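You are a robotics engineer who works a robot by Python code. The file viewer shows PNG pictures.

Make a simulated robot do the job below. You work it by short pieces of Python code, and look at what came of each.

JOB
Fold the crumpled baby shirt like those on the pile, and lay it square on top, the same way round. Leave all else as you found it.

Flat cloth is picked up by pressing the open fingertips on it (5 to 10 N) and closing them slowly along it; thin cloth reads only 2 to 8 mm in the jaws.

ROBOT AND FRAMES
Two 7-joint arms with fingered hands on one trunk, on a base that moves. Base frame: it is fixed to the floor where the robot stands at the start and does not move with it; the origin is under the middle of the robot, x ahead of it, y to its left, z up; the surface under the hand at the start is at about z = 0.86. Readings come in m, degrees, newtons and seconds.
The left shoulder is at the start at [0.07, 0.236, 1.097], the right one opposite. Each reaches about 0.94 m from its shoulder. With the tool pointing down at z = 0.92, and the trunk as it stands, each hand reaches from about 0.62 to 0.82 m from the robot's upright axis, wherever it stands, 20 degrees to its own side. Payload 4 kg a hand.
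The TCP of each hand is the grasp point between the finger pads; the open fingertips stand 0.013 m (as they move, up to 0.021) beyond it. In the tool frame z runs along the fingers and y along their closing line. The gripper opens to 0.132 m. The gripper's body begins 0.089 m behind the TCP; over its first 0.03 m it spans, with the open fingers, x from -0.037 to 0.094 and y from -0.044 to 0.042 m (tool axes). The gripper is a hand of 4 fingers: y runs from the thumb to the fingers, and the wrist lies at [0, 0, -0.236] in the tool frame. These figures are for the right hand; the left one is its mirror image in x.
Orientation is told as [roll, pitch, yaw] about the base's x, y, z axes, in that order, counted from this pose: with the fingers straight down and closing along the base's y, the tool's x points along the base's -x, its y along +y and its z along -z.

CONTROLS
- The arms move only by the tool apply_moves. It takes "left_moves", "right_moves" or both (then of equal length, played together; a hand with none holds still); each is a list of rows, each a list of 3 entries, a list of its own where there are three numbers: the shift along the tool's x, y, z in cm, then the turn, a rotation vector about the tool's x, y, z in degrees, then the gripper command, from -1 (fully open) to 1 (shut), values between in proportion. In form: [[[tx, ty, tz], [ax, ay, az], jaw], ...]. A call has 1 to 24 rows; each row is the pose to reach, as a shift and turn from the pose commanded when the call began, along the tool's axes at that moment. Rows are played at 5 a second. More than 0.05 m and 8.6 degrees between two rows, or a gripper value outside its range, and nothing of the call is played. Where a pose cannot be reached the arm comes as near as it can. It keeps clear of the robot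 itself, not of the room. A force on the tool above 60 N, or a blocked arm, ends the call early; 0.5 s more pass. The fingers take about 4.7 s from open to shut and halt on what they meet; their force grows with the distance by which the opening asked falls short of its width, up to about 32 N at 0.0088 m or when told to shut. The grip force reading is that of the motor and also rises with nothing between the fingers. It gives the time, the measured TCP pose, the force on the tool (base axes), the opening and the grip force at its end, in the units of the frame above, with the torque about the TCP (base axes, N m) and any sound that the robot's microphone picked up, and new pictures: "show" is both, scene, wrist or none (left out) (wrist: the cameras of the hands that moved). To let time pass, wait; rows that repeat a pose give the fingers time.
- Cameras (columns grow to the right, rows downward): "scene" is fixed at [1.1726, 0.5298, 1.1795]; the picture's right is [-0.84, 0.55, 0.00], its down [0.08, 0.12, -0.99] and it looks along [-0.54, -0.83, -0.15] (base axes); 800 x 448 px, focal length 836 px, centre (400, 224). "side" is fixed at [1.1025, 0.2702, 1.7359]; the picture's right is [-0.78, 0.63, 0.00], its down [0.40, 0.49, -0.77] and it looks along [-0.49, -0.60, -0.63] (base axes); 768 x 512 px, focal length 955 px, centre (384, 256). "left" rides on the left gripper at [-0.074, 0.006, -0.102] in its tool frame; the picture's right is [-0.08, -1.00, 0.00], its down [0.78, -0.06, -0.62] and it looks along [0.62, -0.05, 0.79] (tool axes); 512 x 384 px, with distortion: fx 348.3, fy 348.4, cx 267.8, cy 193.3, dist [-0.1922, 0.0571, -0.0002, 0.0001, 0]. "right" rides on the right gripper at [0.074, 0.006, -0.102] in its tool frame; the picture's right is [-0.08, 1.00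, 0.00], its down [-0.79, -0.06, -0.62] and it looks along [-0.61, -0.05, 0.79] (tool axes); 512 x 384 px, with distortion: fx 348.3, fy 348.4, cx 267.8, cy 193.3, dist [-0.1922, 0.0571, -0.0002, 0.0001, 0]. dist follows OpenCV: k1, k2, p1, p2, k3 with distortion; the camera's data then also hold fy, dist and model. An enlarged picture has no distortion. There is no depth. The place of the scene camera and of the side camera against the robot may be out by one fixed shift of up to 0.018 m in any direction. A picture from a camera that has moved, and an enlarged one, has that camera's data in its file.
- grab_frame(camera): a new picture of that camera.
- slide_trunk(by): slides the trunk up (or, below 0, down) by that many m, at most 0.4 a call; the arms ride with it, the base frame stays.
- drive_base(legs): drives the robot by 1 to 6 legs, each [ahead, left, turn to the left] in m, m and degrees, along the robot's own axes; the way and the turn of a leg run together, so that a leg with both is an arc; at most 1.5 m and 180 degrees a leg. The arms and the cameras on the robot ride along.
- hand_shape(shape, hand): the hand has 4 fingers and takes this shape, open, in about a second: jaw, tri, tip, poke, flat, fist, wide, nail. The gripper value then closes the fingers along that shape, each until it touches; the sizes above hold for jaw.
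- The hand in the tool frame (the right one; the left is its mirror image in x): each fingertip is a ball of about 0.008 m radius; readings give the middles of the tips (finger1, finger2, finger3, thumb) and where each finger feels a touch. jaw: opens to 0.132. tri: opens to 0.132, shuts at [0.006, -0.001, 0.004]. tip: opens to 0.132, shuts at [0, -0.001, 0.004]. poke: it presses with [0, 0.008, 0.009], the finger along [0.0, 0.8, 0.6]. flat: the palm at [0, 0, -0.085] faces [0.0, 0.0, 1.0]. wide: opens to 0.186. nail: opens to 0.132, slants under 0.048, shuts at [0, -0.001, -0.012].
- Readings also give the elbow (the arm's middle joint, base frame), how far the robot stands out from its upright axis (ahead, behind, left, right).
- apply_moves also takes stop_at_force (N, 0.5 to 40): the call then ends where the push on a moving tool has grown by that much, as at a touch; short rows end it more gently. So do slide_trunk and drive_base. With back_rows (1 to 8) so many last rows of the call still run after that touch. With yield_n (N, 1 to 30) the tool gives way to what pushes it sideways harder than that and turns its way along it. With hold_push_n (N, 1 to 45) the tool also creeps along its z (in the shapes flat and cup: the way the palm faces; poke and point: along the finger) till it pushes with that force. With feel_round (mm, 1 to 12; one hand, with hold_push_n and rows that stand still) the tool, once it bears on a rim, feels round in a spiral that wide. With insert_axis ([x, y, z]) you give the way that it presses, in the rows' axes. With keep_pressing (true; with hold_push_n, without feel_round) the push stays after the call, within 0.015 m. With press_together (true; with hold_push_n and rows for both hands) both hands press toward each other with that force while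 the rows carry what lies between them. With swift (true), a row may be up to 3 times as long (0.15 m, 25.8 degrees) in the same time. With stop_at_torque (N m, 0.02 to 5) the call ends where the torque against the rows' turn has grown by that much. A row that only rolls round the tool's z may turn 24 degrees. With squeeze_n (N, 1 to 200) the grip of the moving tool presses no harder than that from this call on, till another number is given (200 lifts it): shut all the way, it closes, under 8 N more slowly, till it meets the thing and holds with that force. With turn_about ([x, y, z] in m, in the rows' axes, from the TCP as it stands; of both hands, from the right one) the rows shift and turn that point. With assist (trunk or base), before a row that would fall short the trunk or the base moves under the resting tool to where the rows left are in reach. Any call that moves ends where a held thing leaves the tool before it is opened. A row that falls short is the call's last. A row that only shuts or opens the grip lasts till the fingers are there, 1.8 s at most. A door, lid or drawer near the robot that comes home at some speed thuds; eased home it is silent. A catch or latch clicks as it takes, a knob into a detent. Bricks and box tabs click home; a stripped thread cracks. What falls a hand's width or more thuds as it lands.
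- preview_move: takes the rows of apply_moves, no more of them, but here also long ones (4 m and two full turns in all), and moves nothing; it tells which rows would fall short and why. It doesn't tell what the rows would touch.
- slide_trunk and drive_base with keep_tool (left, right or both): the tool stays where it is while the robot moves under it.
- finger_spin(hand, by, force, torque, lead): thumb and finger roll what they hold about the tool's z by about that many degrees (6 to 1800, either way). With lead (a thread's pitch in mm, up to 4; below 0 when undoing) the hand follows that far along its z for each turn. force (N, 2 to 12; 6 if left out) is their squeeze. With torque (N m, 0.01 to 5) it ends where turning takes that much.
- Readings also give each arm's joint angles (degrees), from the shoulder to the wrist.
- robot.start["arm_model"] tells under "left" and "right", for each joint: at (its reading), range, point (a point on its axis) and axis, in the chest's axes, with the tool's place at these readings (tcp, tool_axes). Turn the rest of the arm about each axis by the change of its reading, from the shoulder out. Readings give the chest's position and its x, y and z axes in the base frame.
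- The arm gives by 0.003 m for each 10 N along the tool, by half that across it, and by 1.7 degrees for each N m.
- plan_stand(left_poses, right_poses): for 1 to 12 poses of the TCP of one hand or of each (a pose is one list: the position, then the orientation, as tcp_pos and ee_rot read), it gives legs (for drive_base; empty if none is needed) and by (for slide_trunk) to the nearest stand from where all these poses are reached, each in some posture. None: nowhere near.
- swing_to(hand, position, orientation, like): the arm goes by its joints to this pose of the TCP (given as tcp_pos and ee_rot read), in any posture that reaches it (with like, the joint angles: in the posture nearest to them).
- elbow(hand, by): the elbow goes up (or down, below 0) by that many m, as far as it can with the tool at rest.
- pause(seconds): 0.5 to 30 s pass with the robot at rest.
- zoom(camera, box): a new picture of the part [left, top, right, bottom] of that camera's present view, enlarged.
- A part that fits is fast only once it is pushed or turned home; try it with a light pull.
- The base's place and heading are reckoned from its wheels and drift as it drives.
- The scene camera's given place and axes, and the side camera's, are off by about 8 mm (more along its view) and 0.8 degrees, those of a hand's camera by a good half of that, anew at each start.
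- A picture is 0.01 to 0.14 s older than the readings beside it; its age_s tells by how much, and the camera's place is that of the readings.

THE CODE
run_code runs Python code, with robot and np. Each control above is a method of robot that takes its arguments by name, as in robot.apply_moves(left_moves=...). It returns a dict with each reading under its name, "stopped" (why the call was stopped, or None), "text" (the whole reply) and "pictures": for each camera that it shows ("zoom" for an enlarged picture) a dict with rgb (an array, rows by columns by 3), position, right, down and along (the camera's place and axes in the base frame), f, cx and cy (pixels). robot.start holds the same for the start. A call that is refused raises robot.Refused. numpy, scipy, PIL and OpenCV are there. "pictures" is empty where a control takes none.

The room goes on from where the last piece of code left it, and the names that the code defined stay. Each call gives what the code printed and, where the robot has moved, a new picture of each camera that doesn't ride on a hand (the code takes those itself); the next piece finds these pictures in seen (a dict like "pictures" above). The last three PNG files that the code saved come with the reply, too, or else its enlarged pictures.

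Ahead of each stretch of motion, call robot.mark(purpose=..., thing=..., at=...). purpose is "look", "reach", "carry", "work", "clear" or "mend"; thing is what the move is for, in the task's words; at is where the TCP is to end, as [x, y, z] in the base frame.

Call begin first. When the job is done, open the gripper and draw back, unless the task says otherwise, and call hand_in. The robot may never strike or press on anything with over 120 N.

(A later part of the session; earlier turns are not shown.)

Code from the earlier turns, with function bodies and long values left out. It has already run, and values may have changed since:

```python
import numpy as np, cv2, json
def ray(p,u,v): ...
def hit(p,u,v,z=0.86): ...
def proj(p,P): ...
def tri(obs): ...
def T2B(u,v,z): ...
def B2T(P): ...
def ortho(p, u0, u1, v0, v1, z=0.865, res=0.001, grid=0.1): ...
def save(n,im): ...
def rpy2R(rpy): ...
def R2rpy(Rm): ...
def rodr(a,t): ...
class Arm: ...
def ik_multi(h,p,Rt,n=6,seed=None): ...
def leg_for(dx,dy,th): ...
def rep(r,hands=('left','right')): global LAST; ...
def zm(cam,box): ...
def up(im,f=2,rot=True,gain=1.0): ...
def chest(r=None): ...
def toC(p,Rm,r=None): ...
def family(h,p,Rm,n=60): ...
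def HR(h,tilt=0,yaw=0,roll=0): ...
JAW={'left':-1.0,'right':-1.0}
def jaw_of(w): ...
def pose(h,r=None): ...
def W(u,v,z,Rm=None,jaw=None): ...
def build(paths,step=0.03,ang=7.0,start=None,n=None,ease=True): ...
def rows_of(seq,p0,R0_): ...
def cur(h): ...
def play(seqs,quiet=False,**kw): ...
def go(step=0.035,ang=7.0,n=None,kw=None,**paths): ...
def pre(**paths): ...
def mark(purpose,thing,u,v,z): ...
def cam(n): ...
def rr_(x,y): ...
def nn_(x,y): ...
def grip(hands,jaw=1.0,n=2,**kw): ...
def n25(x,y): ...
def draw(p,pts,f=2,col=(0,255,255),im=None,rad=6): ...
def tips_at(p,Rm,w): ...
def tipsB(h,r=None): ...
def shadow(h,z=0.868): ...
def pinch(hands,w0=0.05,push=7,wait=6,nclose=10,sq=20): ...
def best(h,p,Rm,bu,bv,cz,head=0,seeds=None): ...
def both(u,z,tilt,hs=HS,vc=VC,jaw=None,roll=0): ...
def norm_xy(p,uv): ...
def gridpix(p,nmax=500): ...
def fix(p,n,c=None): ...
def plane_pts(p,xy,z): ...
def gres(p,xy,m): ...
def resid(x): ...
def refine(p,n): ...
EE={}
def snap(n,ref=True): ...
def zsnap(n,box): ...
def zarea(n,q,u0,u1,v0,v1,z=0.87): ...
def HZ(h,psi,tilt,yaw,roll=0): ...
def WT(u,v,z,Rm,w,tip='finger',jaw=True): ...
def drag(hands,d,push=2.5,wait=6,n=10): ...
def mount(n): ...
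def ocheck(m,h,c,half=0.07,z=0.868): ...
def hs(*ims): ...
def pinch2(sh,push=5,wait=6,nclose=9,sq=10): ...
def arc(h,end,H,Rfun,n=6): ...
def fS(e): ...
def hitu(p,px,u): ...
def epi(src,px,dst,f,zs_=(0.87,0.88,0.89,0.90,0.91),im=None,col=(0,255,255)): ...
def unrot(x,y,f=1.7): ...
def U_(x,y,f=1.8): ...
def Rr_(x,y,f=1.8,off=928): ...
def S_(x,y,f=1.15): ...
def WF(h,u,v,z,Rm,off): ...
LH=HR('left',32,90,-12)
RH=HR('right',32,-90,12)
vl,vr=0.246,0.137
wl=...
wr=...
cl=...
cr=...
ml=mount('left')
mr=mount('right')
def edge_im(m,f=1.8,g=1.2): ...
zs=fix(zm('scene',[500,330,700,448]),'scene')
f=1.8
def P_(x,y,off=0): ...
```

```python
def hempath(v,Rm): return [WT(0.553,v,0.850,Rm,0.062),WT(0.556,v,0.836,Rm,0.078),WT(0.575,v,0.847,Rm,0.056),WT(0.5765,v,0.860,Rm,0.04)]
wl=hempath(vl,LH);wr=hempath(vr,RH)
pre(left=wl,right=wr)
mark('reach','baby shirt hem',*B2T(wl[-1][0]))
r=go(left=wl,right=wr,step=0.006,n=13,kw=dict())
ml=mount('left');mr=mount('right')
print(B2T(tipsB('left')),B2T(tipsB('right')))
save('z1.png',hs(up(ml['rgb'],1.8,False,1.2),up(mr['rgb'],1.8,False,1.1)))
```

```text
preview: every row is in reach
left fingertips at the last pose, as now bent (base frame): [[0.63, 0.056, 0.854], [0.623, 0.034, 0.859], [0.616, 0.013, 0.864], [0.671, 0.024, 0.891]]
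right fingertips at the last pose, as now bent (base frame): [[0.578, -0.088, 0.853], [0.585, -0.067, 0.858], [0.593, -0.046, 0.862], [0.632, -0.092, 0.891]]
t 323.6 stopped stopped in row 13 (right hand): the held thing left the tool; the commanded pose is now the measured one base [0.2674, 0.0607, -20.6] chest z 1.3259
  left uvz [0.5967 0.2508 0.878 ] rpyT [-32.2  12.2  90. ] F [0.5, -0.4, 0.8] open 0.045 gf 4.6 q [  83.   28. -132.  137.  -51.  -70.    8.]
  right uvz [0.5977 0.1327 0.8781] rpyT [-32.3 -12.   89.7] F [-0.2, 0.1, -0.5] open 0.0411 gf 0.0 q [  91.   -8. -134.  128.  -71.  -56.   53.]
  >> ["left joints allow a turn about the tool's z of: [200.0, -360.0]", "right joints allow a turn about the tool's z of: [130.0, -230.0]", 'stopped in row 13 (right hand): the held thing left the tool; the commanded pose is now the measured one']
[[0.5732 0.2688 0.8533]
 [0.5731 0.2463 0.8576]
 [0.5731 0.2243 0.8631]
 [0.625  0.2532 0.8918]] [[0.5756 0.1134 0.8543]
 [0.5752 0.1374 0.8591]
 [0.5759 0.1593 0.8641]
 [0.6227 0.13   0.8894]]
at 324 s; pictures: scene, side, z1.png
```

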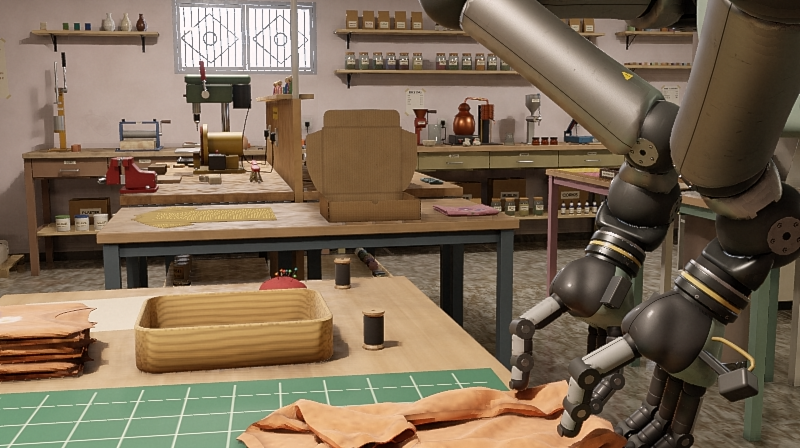

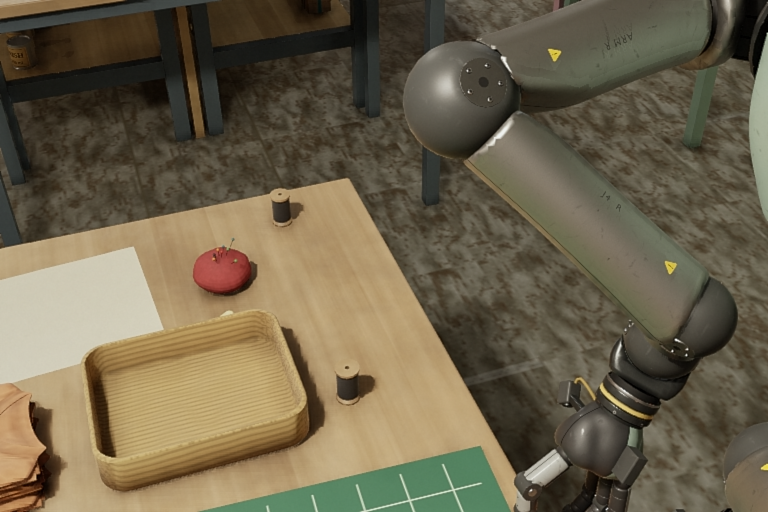

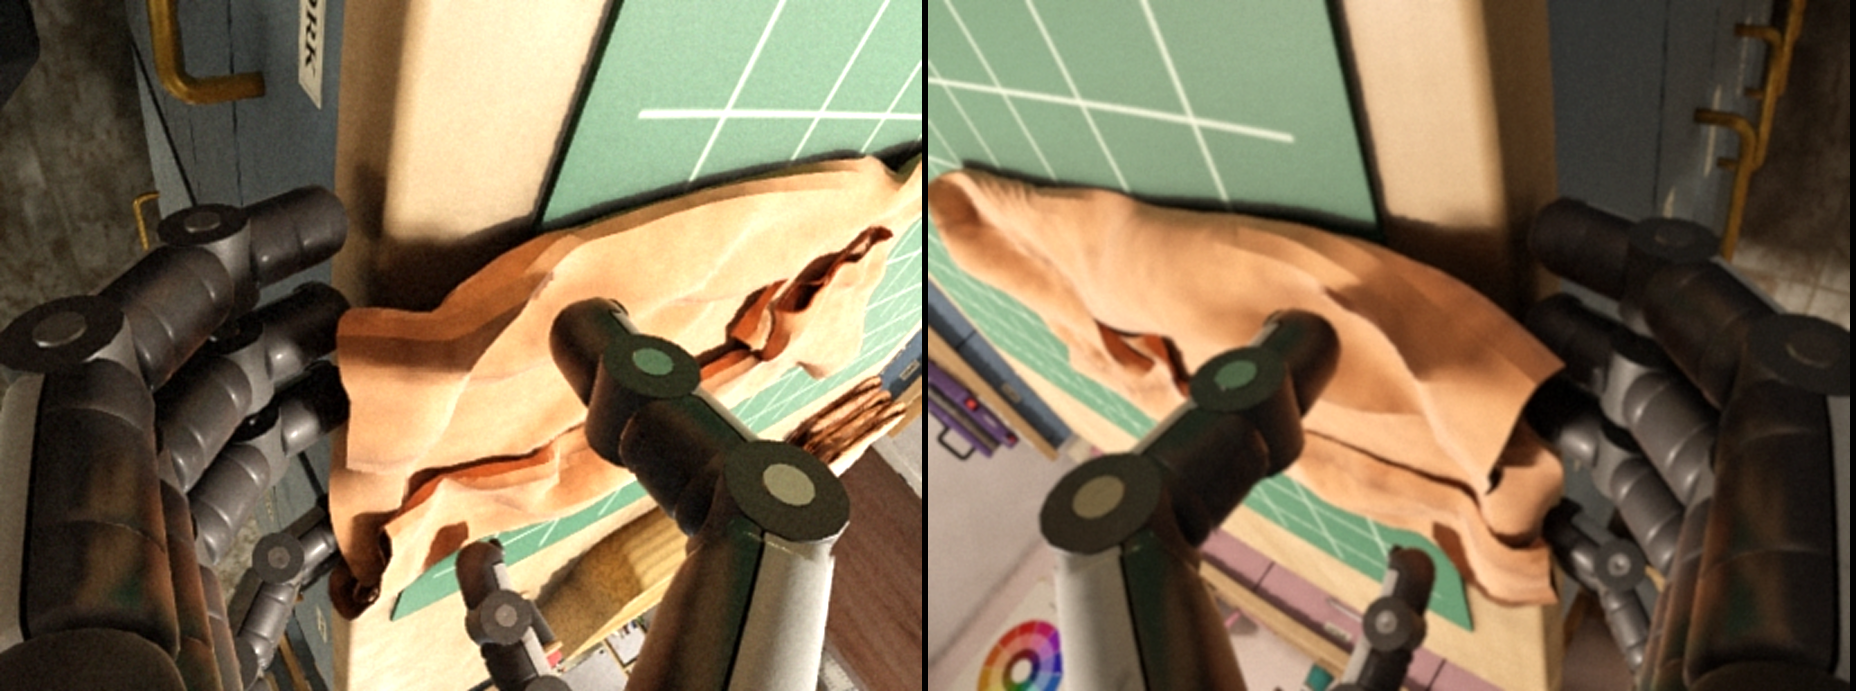

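```python
zl=fix(zm('left',[160,150,300,350]),'left');zr=fix(zm('right',[270,170,400,350]),'right')
save('z1.png',hs(up(zl['rgb'],1.8,False,1.5),up(zr['rgb'],1.8,False,1.3)))
for k,a,b in [('hemL',(340,312),(1555,601)),('seamL',(347,470),(1548,545)),('seamR',(387,525),(1487,492)),('hemR',(352,617),(1563,368))]:
    X,e=tri([(ml,*P_(*a)),(mr,*P_(*b,928))]);print(k,B2T(X),np.round(e,4))
zs=fix(zm('scene',[480,350,660,448]),'scene');save('z3.png',up(zs['rgb'],1.4,False,1.3))
```

```text
hemL [0.5733 0.2648 0.8749] [0.0011 0.0011]
seamL [0.5749 0.2114 0.8769] [0.0004 0.0004]
seamR [0.5875 0.1787 0.8819] [0.0018 0.0018]
hemR [0.5714 0.1201 0.8835] [0.0038 0.0038]
at 324 s; pictures: z1.png, z3.png
```

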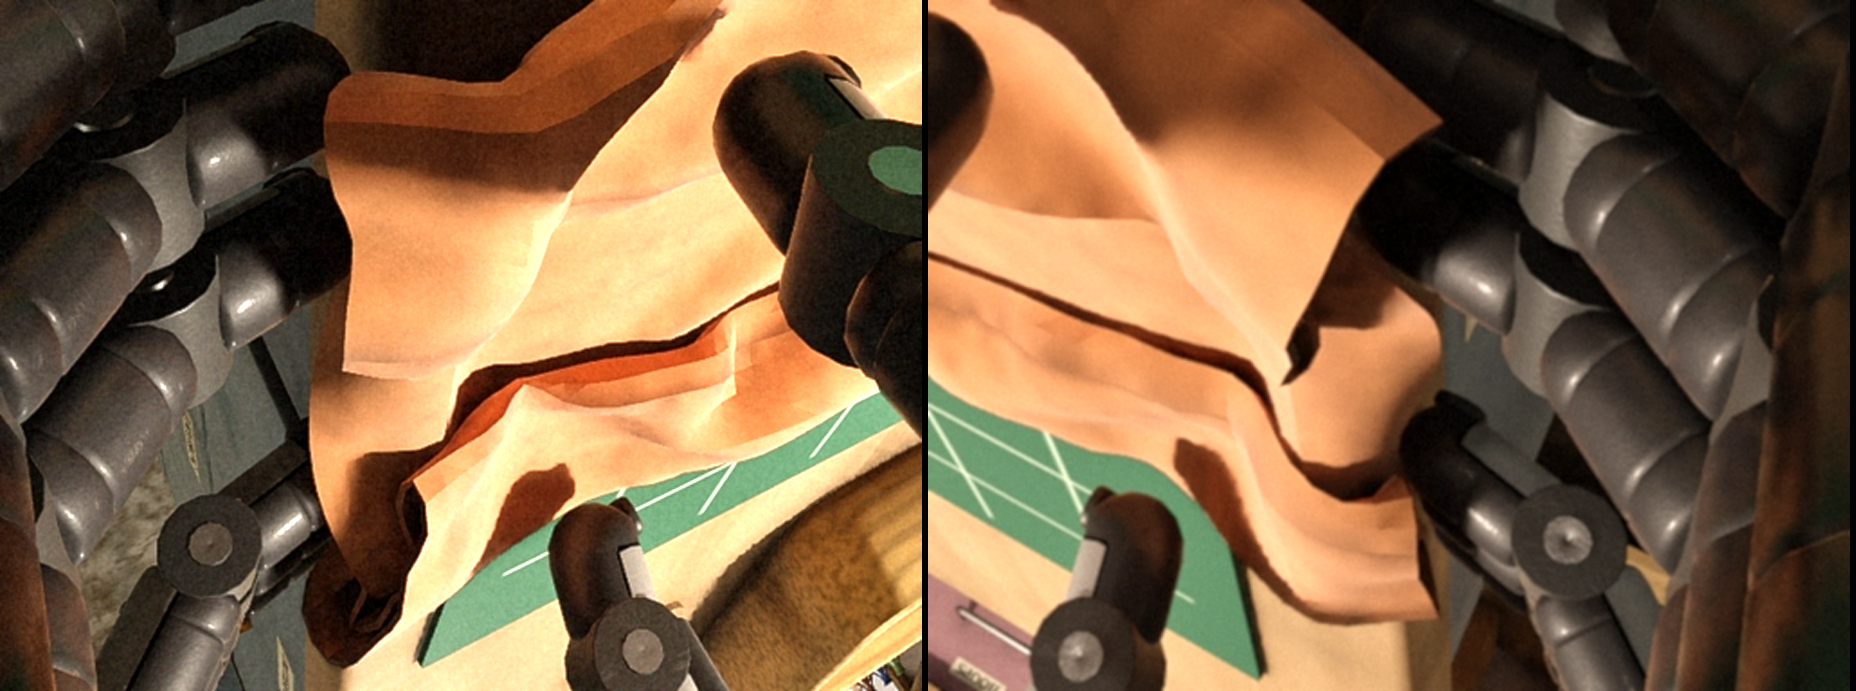

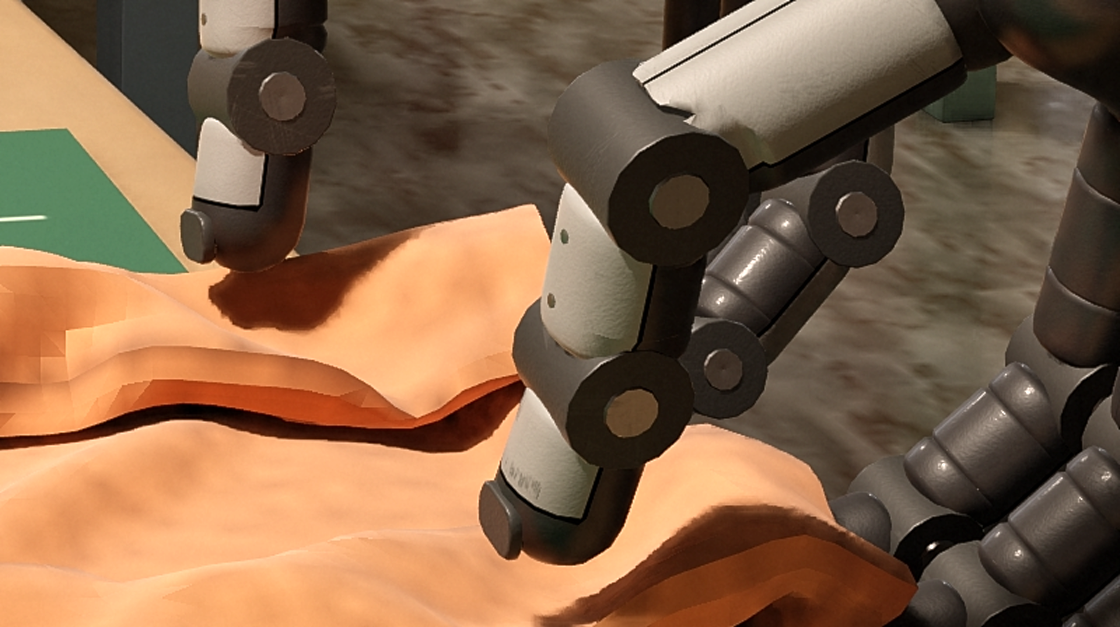

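```python
JAW['left']=jaw_of(0.043);JAW['right']=jaw_of(0.041)
def hp2(v,Rm): return [WT(0.576,v,0.859,Rm,0.022),WT(0.578,v,0.864,Rm,0.008),WT(0.579,v,0.867,Rm,0.0)]
wl=hp2(vl,LH);wr=hp2(vr,RH)
mark('work','baby shirt hem',*B2T(wl[-1][0]))
r=go(left=wl,right=wr,n=10,kw=dict(squeeze_n=12))
r=grip(['left','right'],1.0,1)
ml=mount('left');mr=mount('right')
print(B2T(tipsB('left')),B2T(tipsB('right')))
zl=fix(zm('left',[170,90,370,330]),'left');zr=fix(zm('right',[170,90,370,330]),'right')
save('z1.png',hs(up(zl['rgb'],1.8,False,1.5),up(zr['rgb'],1.8,False,1.3)))
zs=fix(zm('scene',[480,350,660,448]),'scene');save('z3.png',up(zs['rgb'],1.4,False,1.3))
```

```text
t 327.6 stopped None base [0.2674, 0.0607, -20.6] chest z 1.3259
  left uvz [0.5838 0.2475 0.8754] rpyT [-32.2  12.2  90. ] F [0.5, -0.5, 0.6] open 0.0039 gf 9.8 q [  74.   30. -123.  137.  -65.  -73.   14.]
  right uvz [0.5832 0.1352 0.8751] rpyT [-32.3 -12.   90.2] F [0.1, 0.2, -0.3] open 0.0036 gf 10.2 q [  89.  -11. -134.  129.  -76.  -57.   59.]
  >> ["left joints allow a turn about the tool's z of: [220.0, -360.0]", "right joints allow a turn about the tool's z of: [120.0, -230.0]"]
t 328.4 stopped None base [0.2674, 0.0607, -20.6] chest z 1.326
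  left uvz [0.5837 0.2469 0.8753] rpyT [-32.2  12.2  90. ] F [0.5, -0.5, 0.8] open 0.0015 gf 7.4 q [  74.   30. -122.  137.  -66.  -73.   15.]
  right uvz [0.5831 0.1352 0.8752] rpyT [-32.2 -12.   90.2] F [0.0, 0.2, -0.1] open 0.0024 gf 5.3 q [  89.  -11. -134.  129.  -76.  -57.   59.]
[[0.5808 0.2677 0.8641]
 [0.5782 0.2449 0.8646]
 [0.5827 0.2232 0.8747]
 [0.5935 0.2468 0.8786]] [[0.5801 0.1133 0.8638]
 [0.5782 0.1371 0.8644]
 [0.5802 0.1589 0.8732]
 [0.5924 0.1357 0.8774]]
at 329 s; pictures: scene, side, z1.png, z3.png
```

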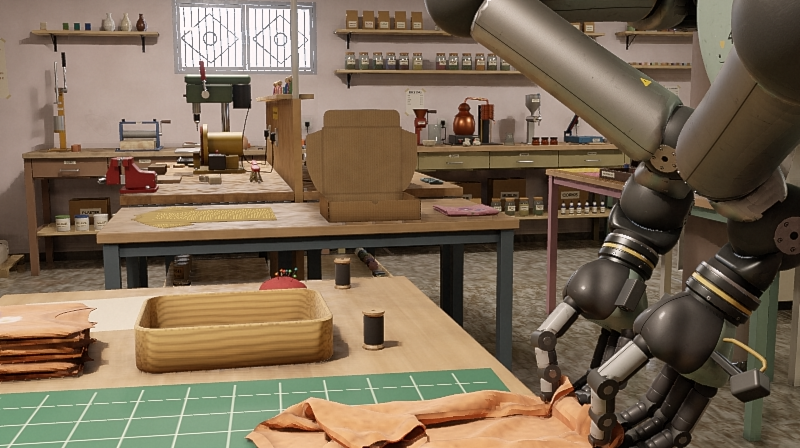

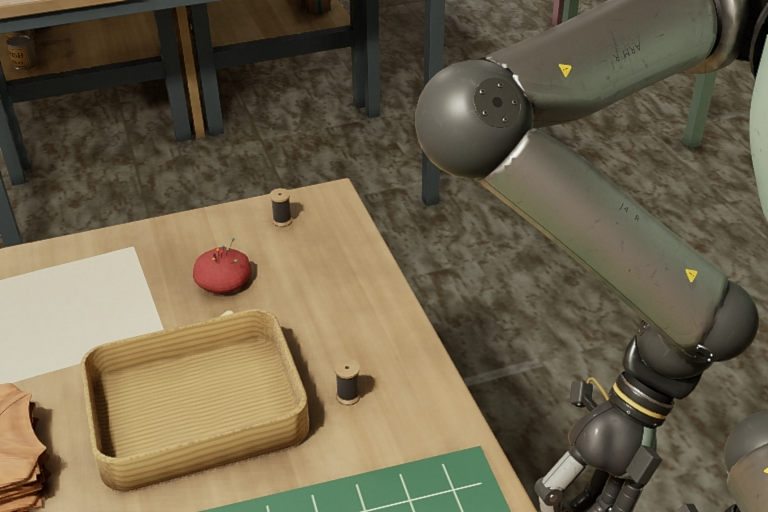

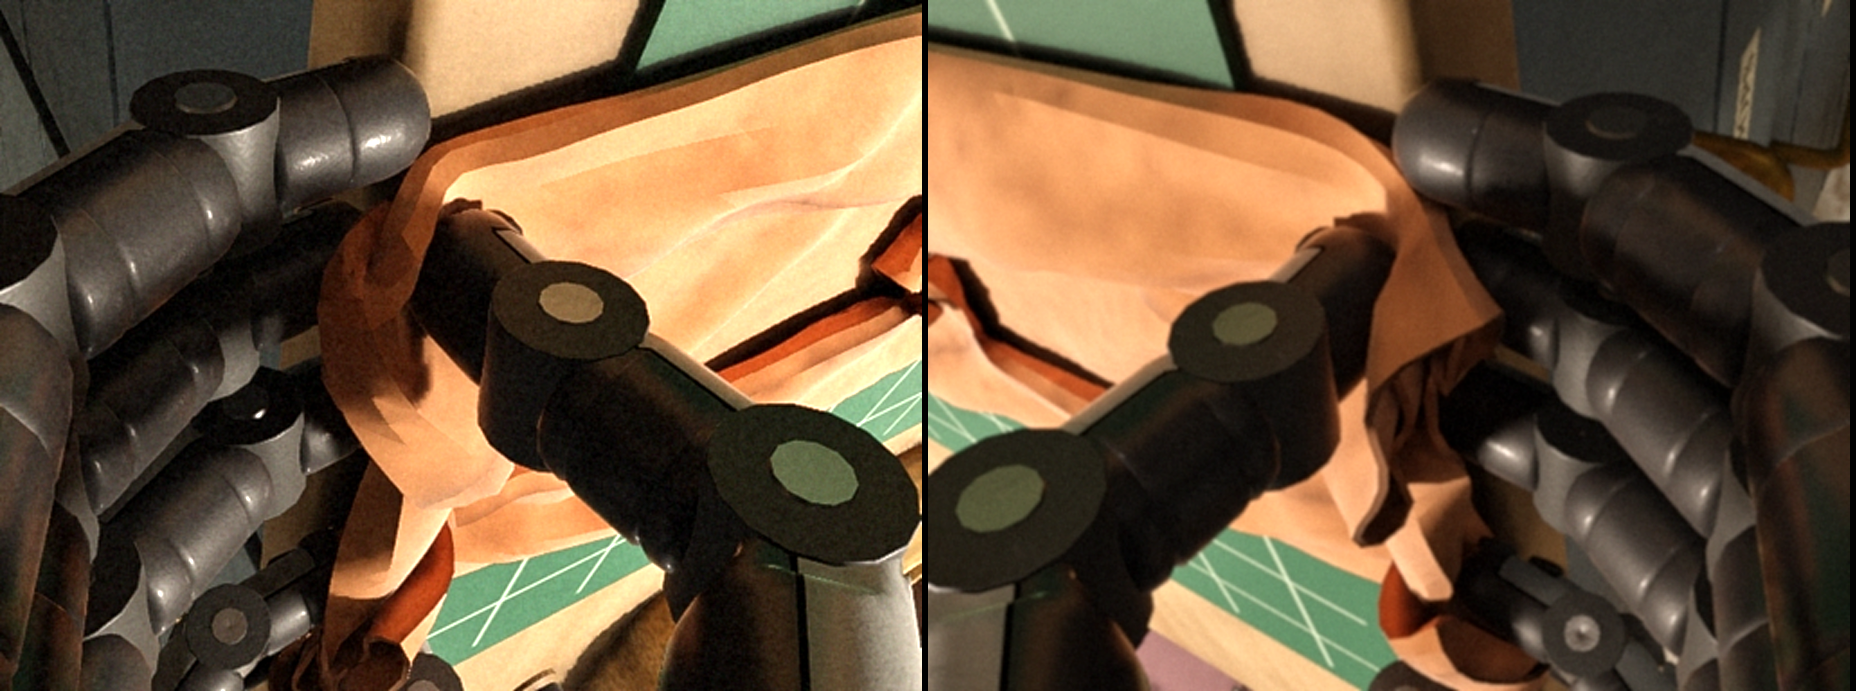

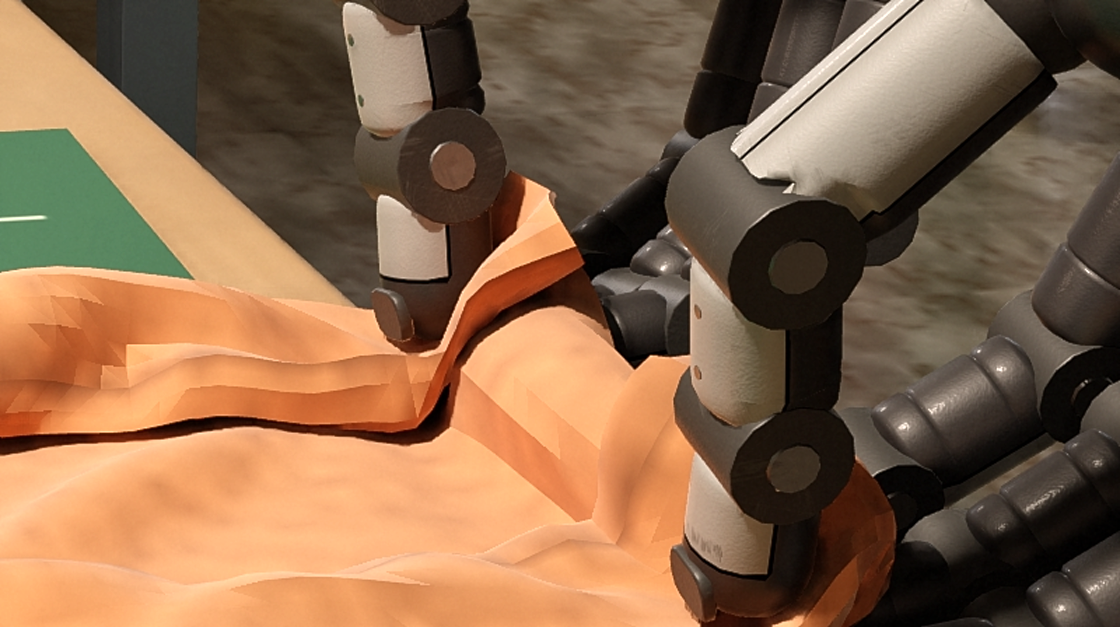

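```python
path=[(0.590,0.895,31),(0.612,0.925,28),(0.652,0.964,22),(0.70,0.992,15),(0.745,0.995,8),(0.80,0.964,1),(0.835,0.925,-4)]
wl=[W(u,0.247+0.005*(u-0.584)/0.27,z,HR('left',t,90,-12)) for u,z,t in path]
wr=[W(u,0.135+0.004*(u-0.584)/0.27,z,HR('right',t,-90,12)) for u,z,t in path]
pre(left=wl+[W(0.85,0.252,0.885,HR('left',-4,90,-10))],right=wr+[W(0.85,0.139,0.885,HR('right',-4,-90,10))])
mark('work','baby shirt half fold',0.835,0.252,0.925)
r=go(left=wl,right=wr,step=0.016,ang=4)
ml=snap('left');mr=snap('right');print(EE['left'],EE['right'])
save('z1.png',hs(up(ml['rgb'],1.8,False,1.1),up(mr['rgb'],1.8,False,1.05)))
zs=fix(zm('scene',[220,300,520,448]),'scene');save('z3.png',up(zs['rgb'],1.7,False,1.2))
save('o1.png',hs(ortho(ml,0.68,0.94,0.08,0.30,z=0.870,res=0.0003,grid=0.02),ortho(mr,0.68,0.94,0.08,0.30,z=0.872,res=0.0003,grid=0.02)))
```

```text
preview: every row is in reach
left fingertips at the last pose, as now bent (base frame): [[0.886, -0.031, 0.877], [0.873, -0.051, 0.879], [0.872, -0.075, 0.885], [0.892, -0.058, 0.882]]
right fingertips at the last pose, as now bent (base frame): [[0.832, -0.178, 0.877], [0.837, -0.155, 0.879], [0.848, -0.136, 0.885], [0.855, -0.163, 0.881]]
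t 334.6 stopped None base [0.2674, 0.0607, -20.6] chest z 1.3256
  left uvz [0.8349 0.2513 0.9246] rpyT [ 4.1 11.7 90.1] F [-0.4, -1.0, 0.3] open 0.0 gf 11.8 q [  89.   23. -107.   73.  -67.   14.  -38.]
  right uvz [0.835  0.1384 0.9249] rpyT [  4.1 -12.1  89.9] F [0.3, 1.2, -0.4] open 0.0 gf 11.8 q [  97.    6. -124.   69.  -51.   26.  -22.]
  >> ["left joints allow a turn about the tool's z of: [150.0, -220.0]", "right joints allow a turn about the tool's z of: [220.0, -170.0]"]
[ 0.0025 -0.0036 -0.0022 -0.0086 -0.0016  0.0011] [-0.0003 -0.0007 -0.0024 -0.0003 -0.0002 -0.0009]
at 335 s; pictures: scene, side, z1.png, z3.png, o1.png
```

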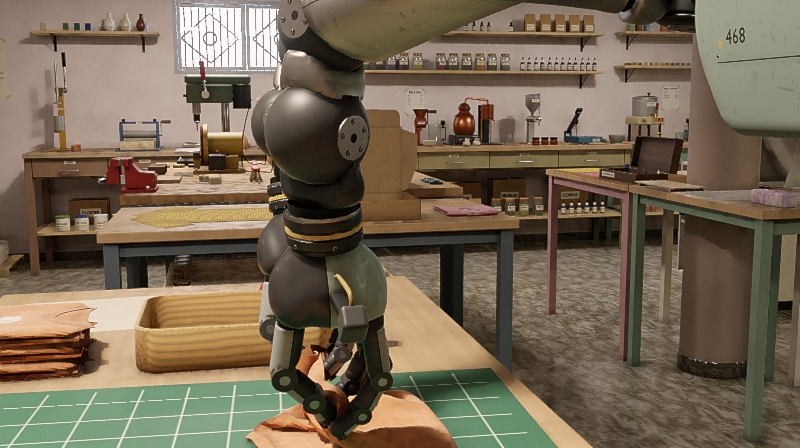

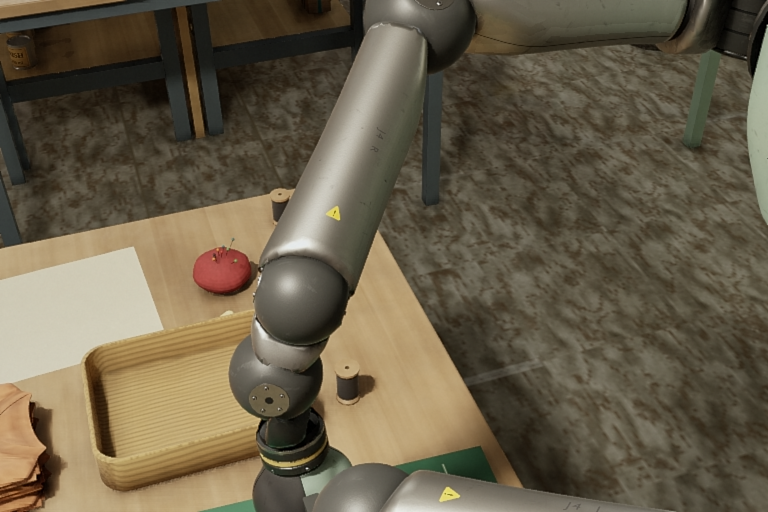

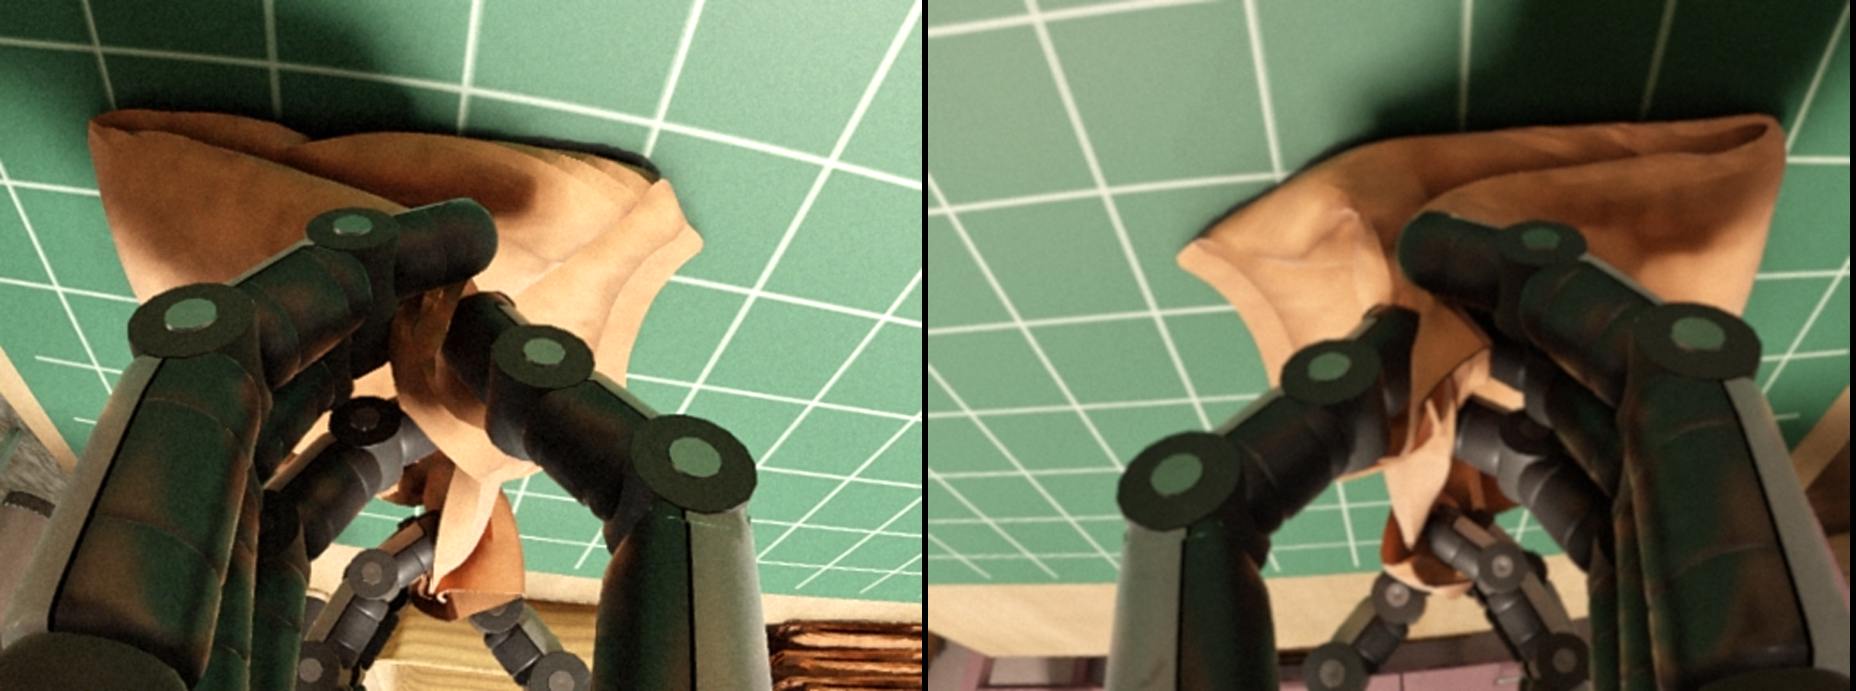

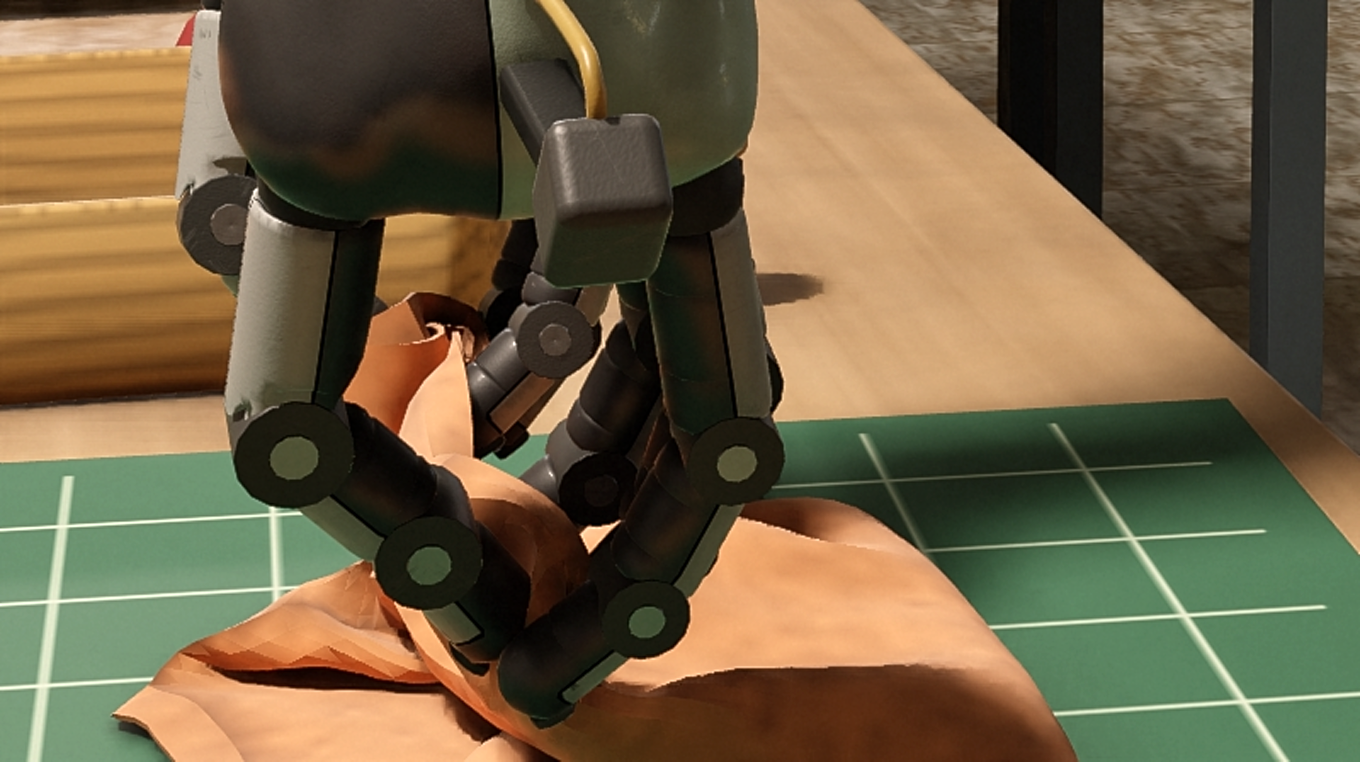

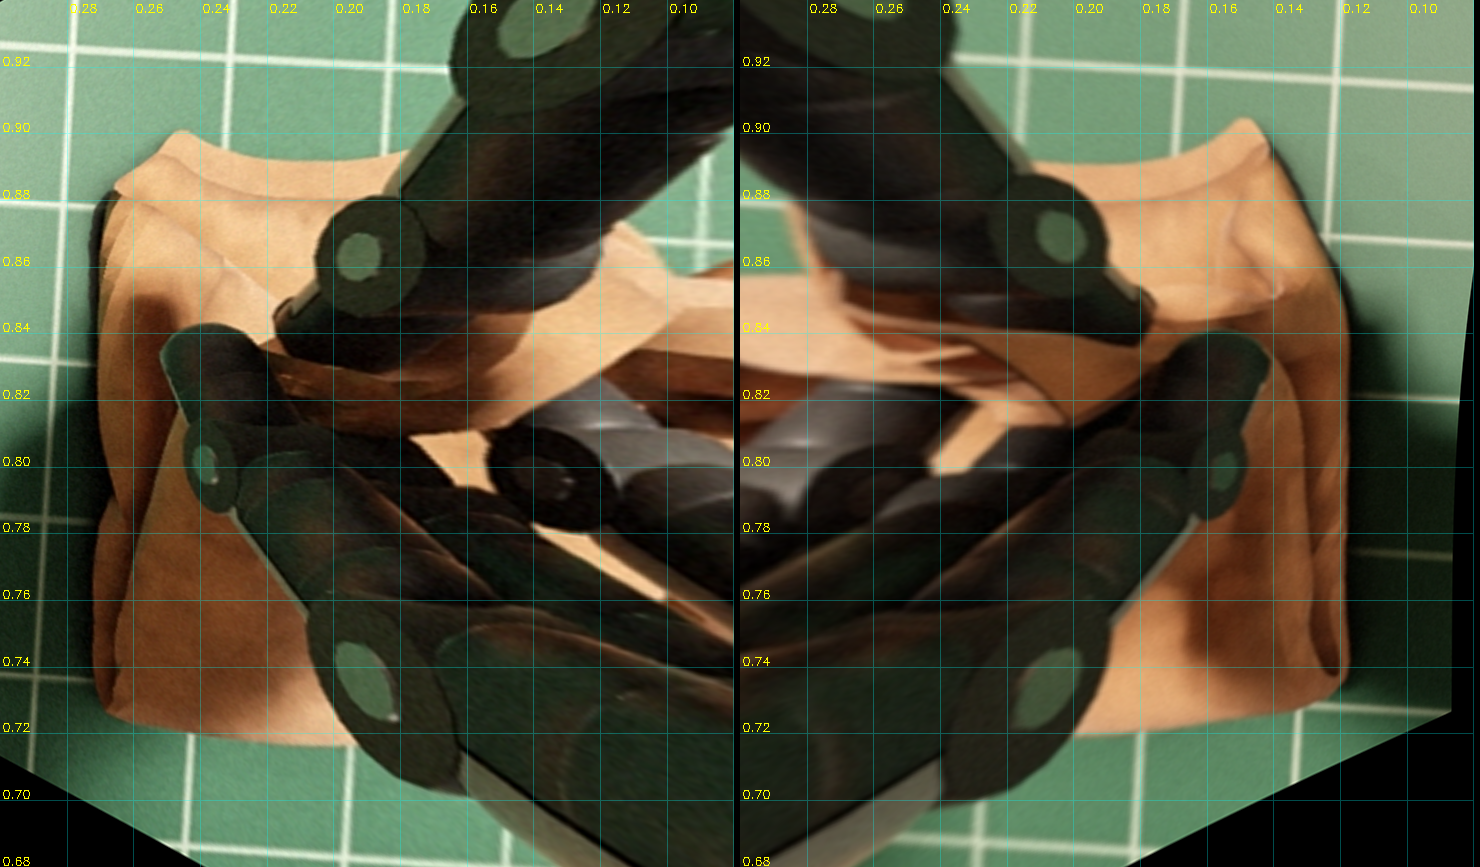

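```python
L1=HR('left',-2,90,-10);R1=HR('right',-2,-90,10)
L2=HZ('left',13,-2,90,-8);R2=HZ('right',-6,-2,-90,8)
wl=[WT(0.843,0.252,0.90,L1,0.0),WT(0.850,0.2515,0.884,L1,0.0)]
wr=[WT(0.843,0.141,0.90,R1,0.0),WT(0.850,0.141,0.884,R1,0.0)]
ol=[WT(0.850,0.2515,0.882,L2,0.038)];orr=[WT(0.850,0.141,0.882,R2,0.040)]
pre(left=wl+ol+[WT(0.850,0.2515,0.876,L2,0.0)],right=wr+orr+[WT(0.850,0.141,0.876,R2,0.0)])
mark('work','baby shirt half fold',*B2T(wl[-1][0]))
r=go(left=wl,right=wr,step=0.008)
mark('reach','baby shirt shoulders and hem',*B2T(ol[-1][0]))
r=go(left=ol,right=orr,n=9)
ml=mount('left');mr=mount('right')
print(B2T(tipsB('left')),B2T(tipsB('right')))
save('z1.png',hs(up(ml['rgb'],1.8,False,1.1),up(mr['rgb'],1.8,False,1.05)))
zs=fix(zm('scene',[210,340,400,448]),'scene');save('z3.png',up(zs['rgb'],1.5,False,1.3))
save('o1.png',hs(ocheck(ml,'left',(0.87,0.25),0.06,0.870),ocheck(mr,'right',(0.87,0.14),0.06,0.870)))
```

```text
preview: every row is in reach
left fingertips at the last pose, as now bent (base frame): [[0.895, -0.033, 0.875], [0.88, -0.054, 0.874], [0.889, -0.078, 0.88], [0.899, -0.056, 0.877]]
right fingertips at the last pose, as now bent (base frame): [[0.842, -0.181, 0.874], [0.844, -0.156, 0.874], [0.86, -0.139, 0.88], [0.861, -0.165, 0.878]]
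t 336.3 stopped None base [0.2674, 0.0607, -20.6] chest z 1.3257
  left uvz [0.8578 0.2513 0.8889] rpyT [ 2.2 10.1 90. ] F [-0.1, -0.7, 1.3] open 0.0 gf 11.9 q [  86.   19. -109.   65.  -64.   13.  -41.]
  right uvz [0.858  0.1404 0.8884] rpyT [  2.1 -10.   89.9] F [-0.4, 0.6, 1.0] open 0.0 gf 11.8 q [  93.    1. -127.   59.  -49.   26.  -24.]
  >> ["left joints allow a turn about the tool's z of: [150.0, -230.0]", "right joints allow a turn about the tool's z of: [230.0, -160.0]"]
t 338.8 stopped None base [0.2674, 0.0607, -20.6] chest z 1.3256
  left uvz [0.877  0.2591 0.8859] rpyT [  1.9   7.8 102.8] F [0.3, -0.3, 0.6] open 0.0402 gf 0.1 q [  85.   17. -108.   60.  -65.   11.  -31.]
  right uvz [0.8789 0.1366 0.8861] rpyT [ 2.  -8.3 84.2] F [0.3, 0.1, 0.2] open 0.0402 gf 0.1 q [  91.   -2. -128.   51.  -51.   28.  -22.]
  >> ["left joints allow a turn about the tool's z of: [160.0, -220.0]", "right joints allow a turn about the tool's z of: [240.0, -160.0]"]
[[0.8467 0.2753 0.8783]
 [0.8447 0.2505 0.8824]
 [0.8557 0.2303 0.8851]
 [0.9057 0.2656 0.8814]] [[0.8501 0.1176 0.8784]
 [0.8458 0.141  0.8827]
 [0.853  0.1623 0.8855]
 [0.907  0.1348 0.882 ]]
at 339 s; pictures: scene, side, z1.png, z3.png, o1.png
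```

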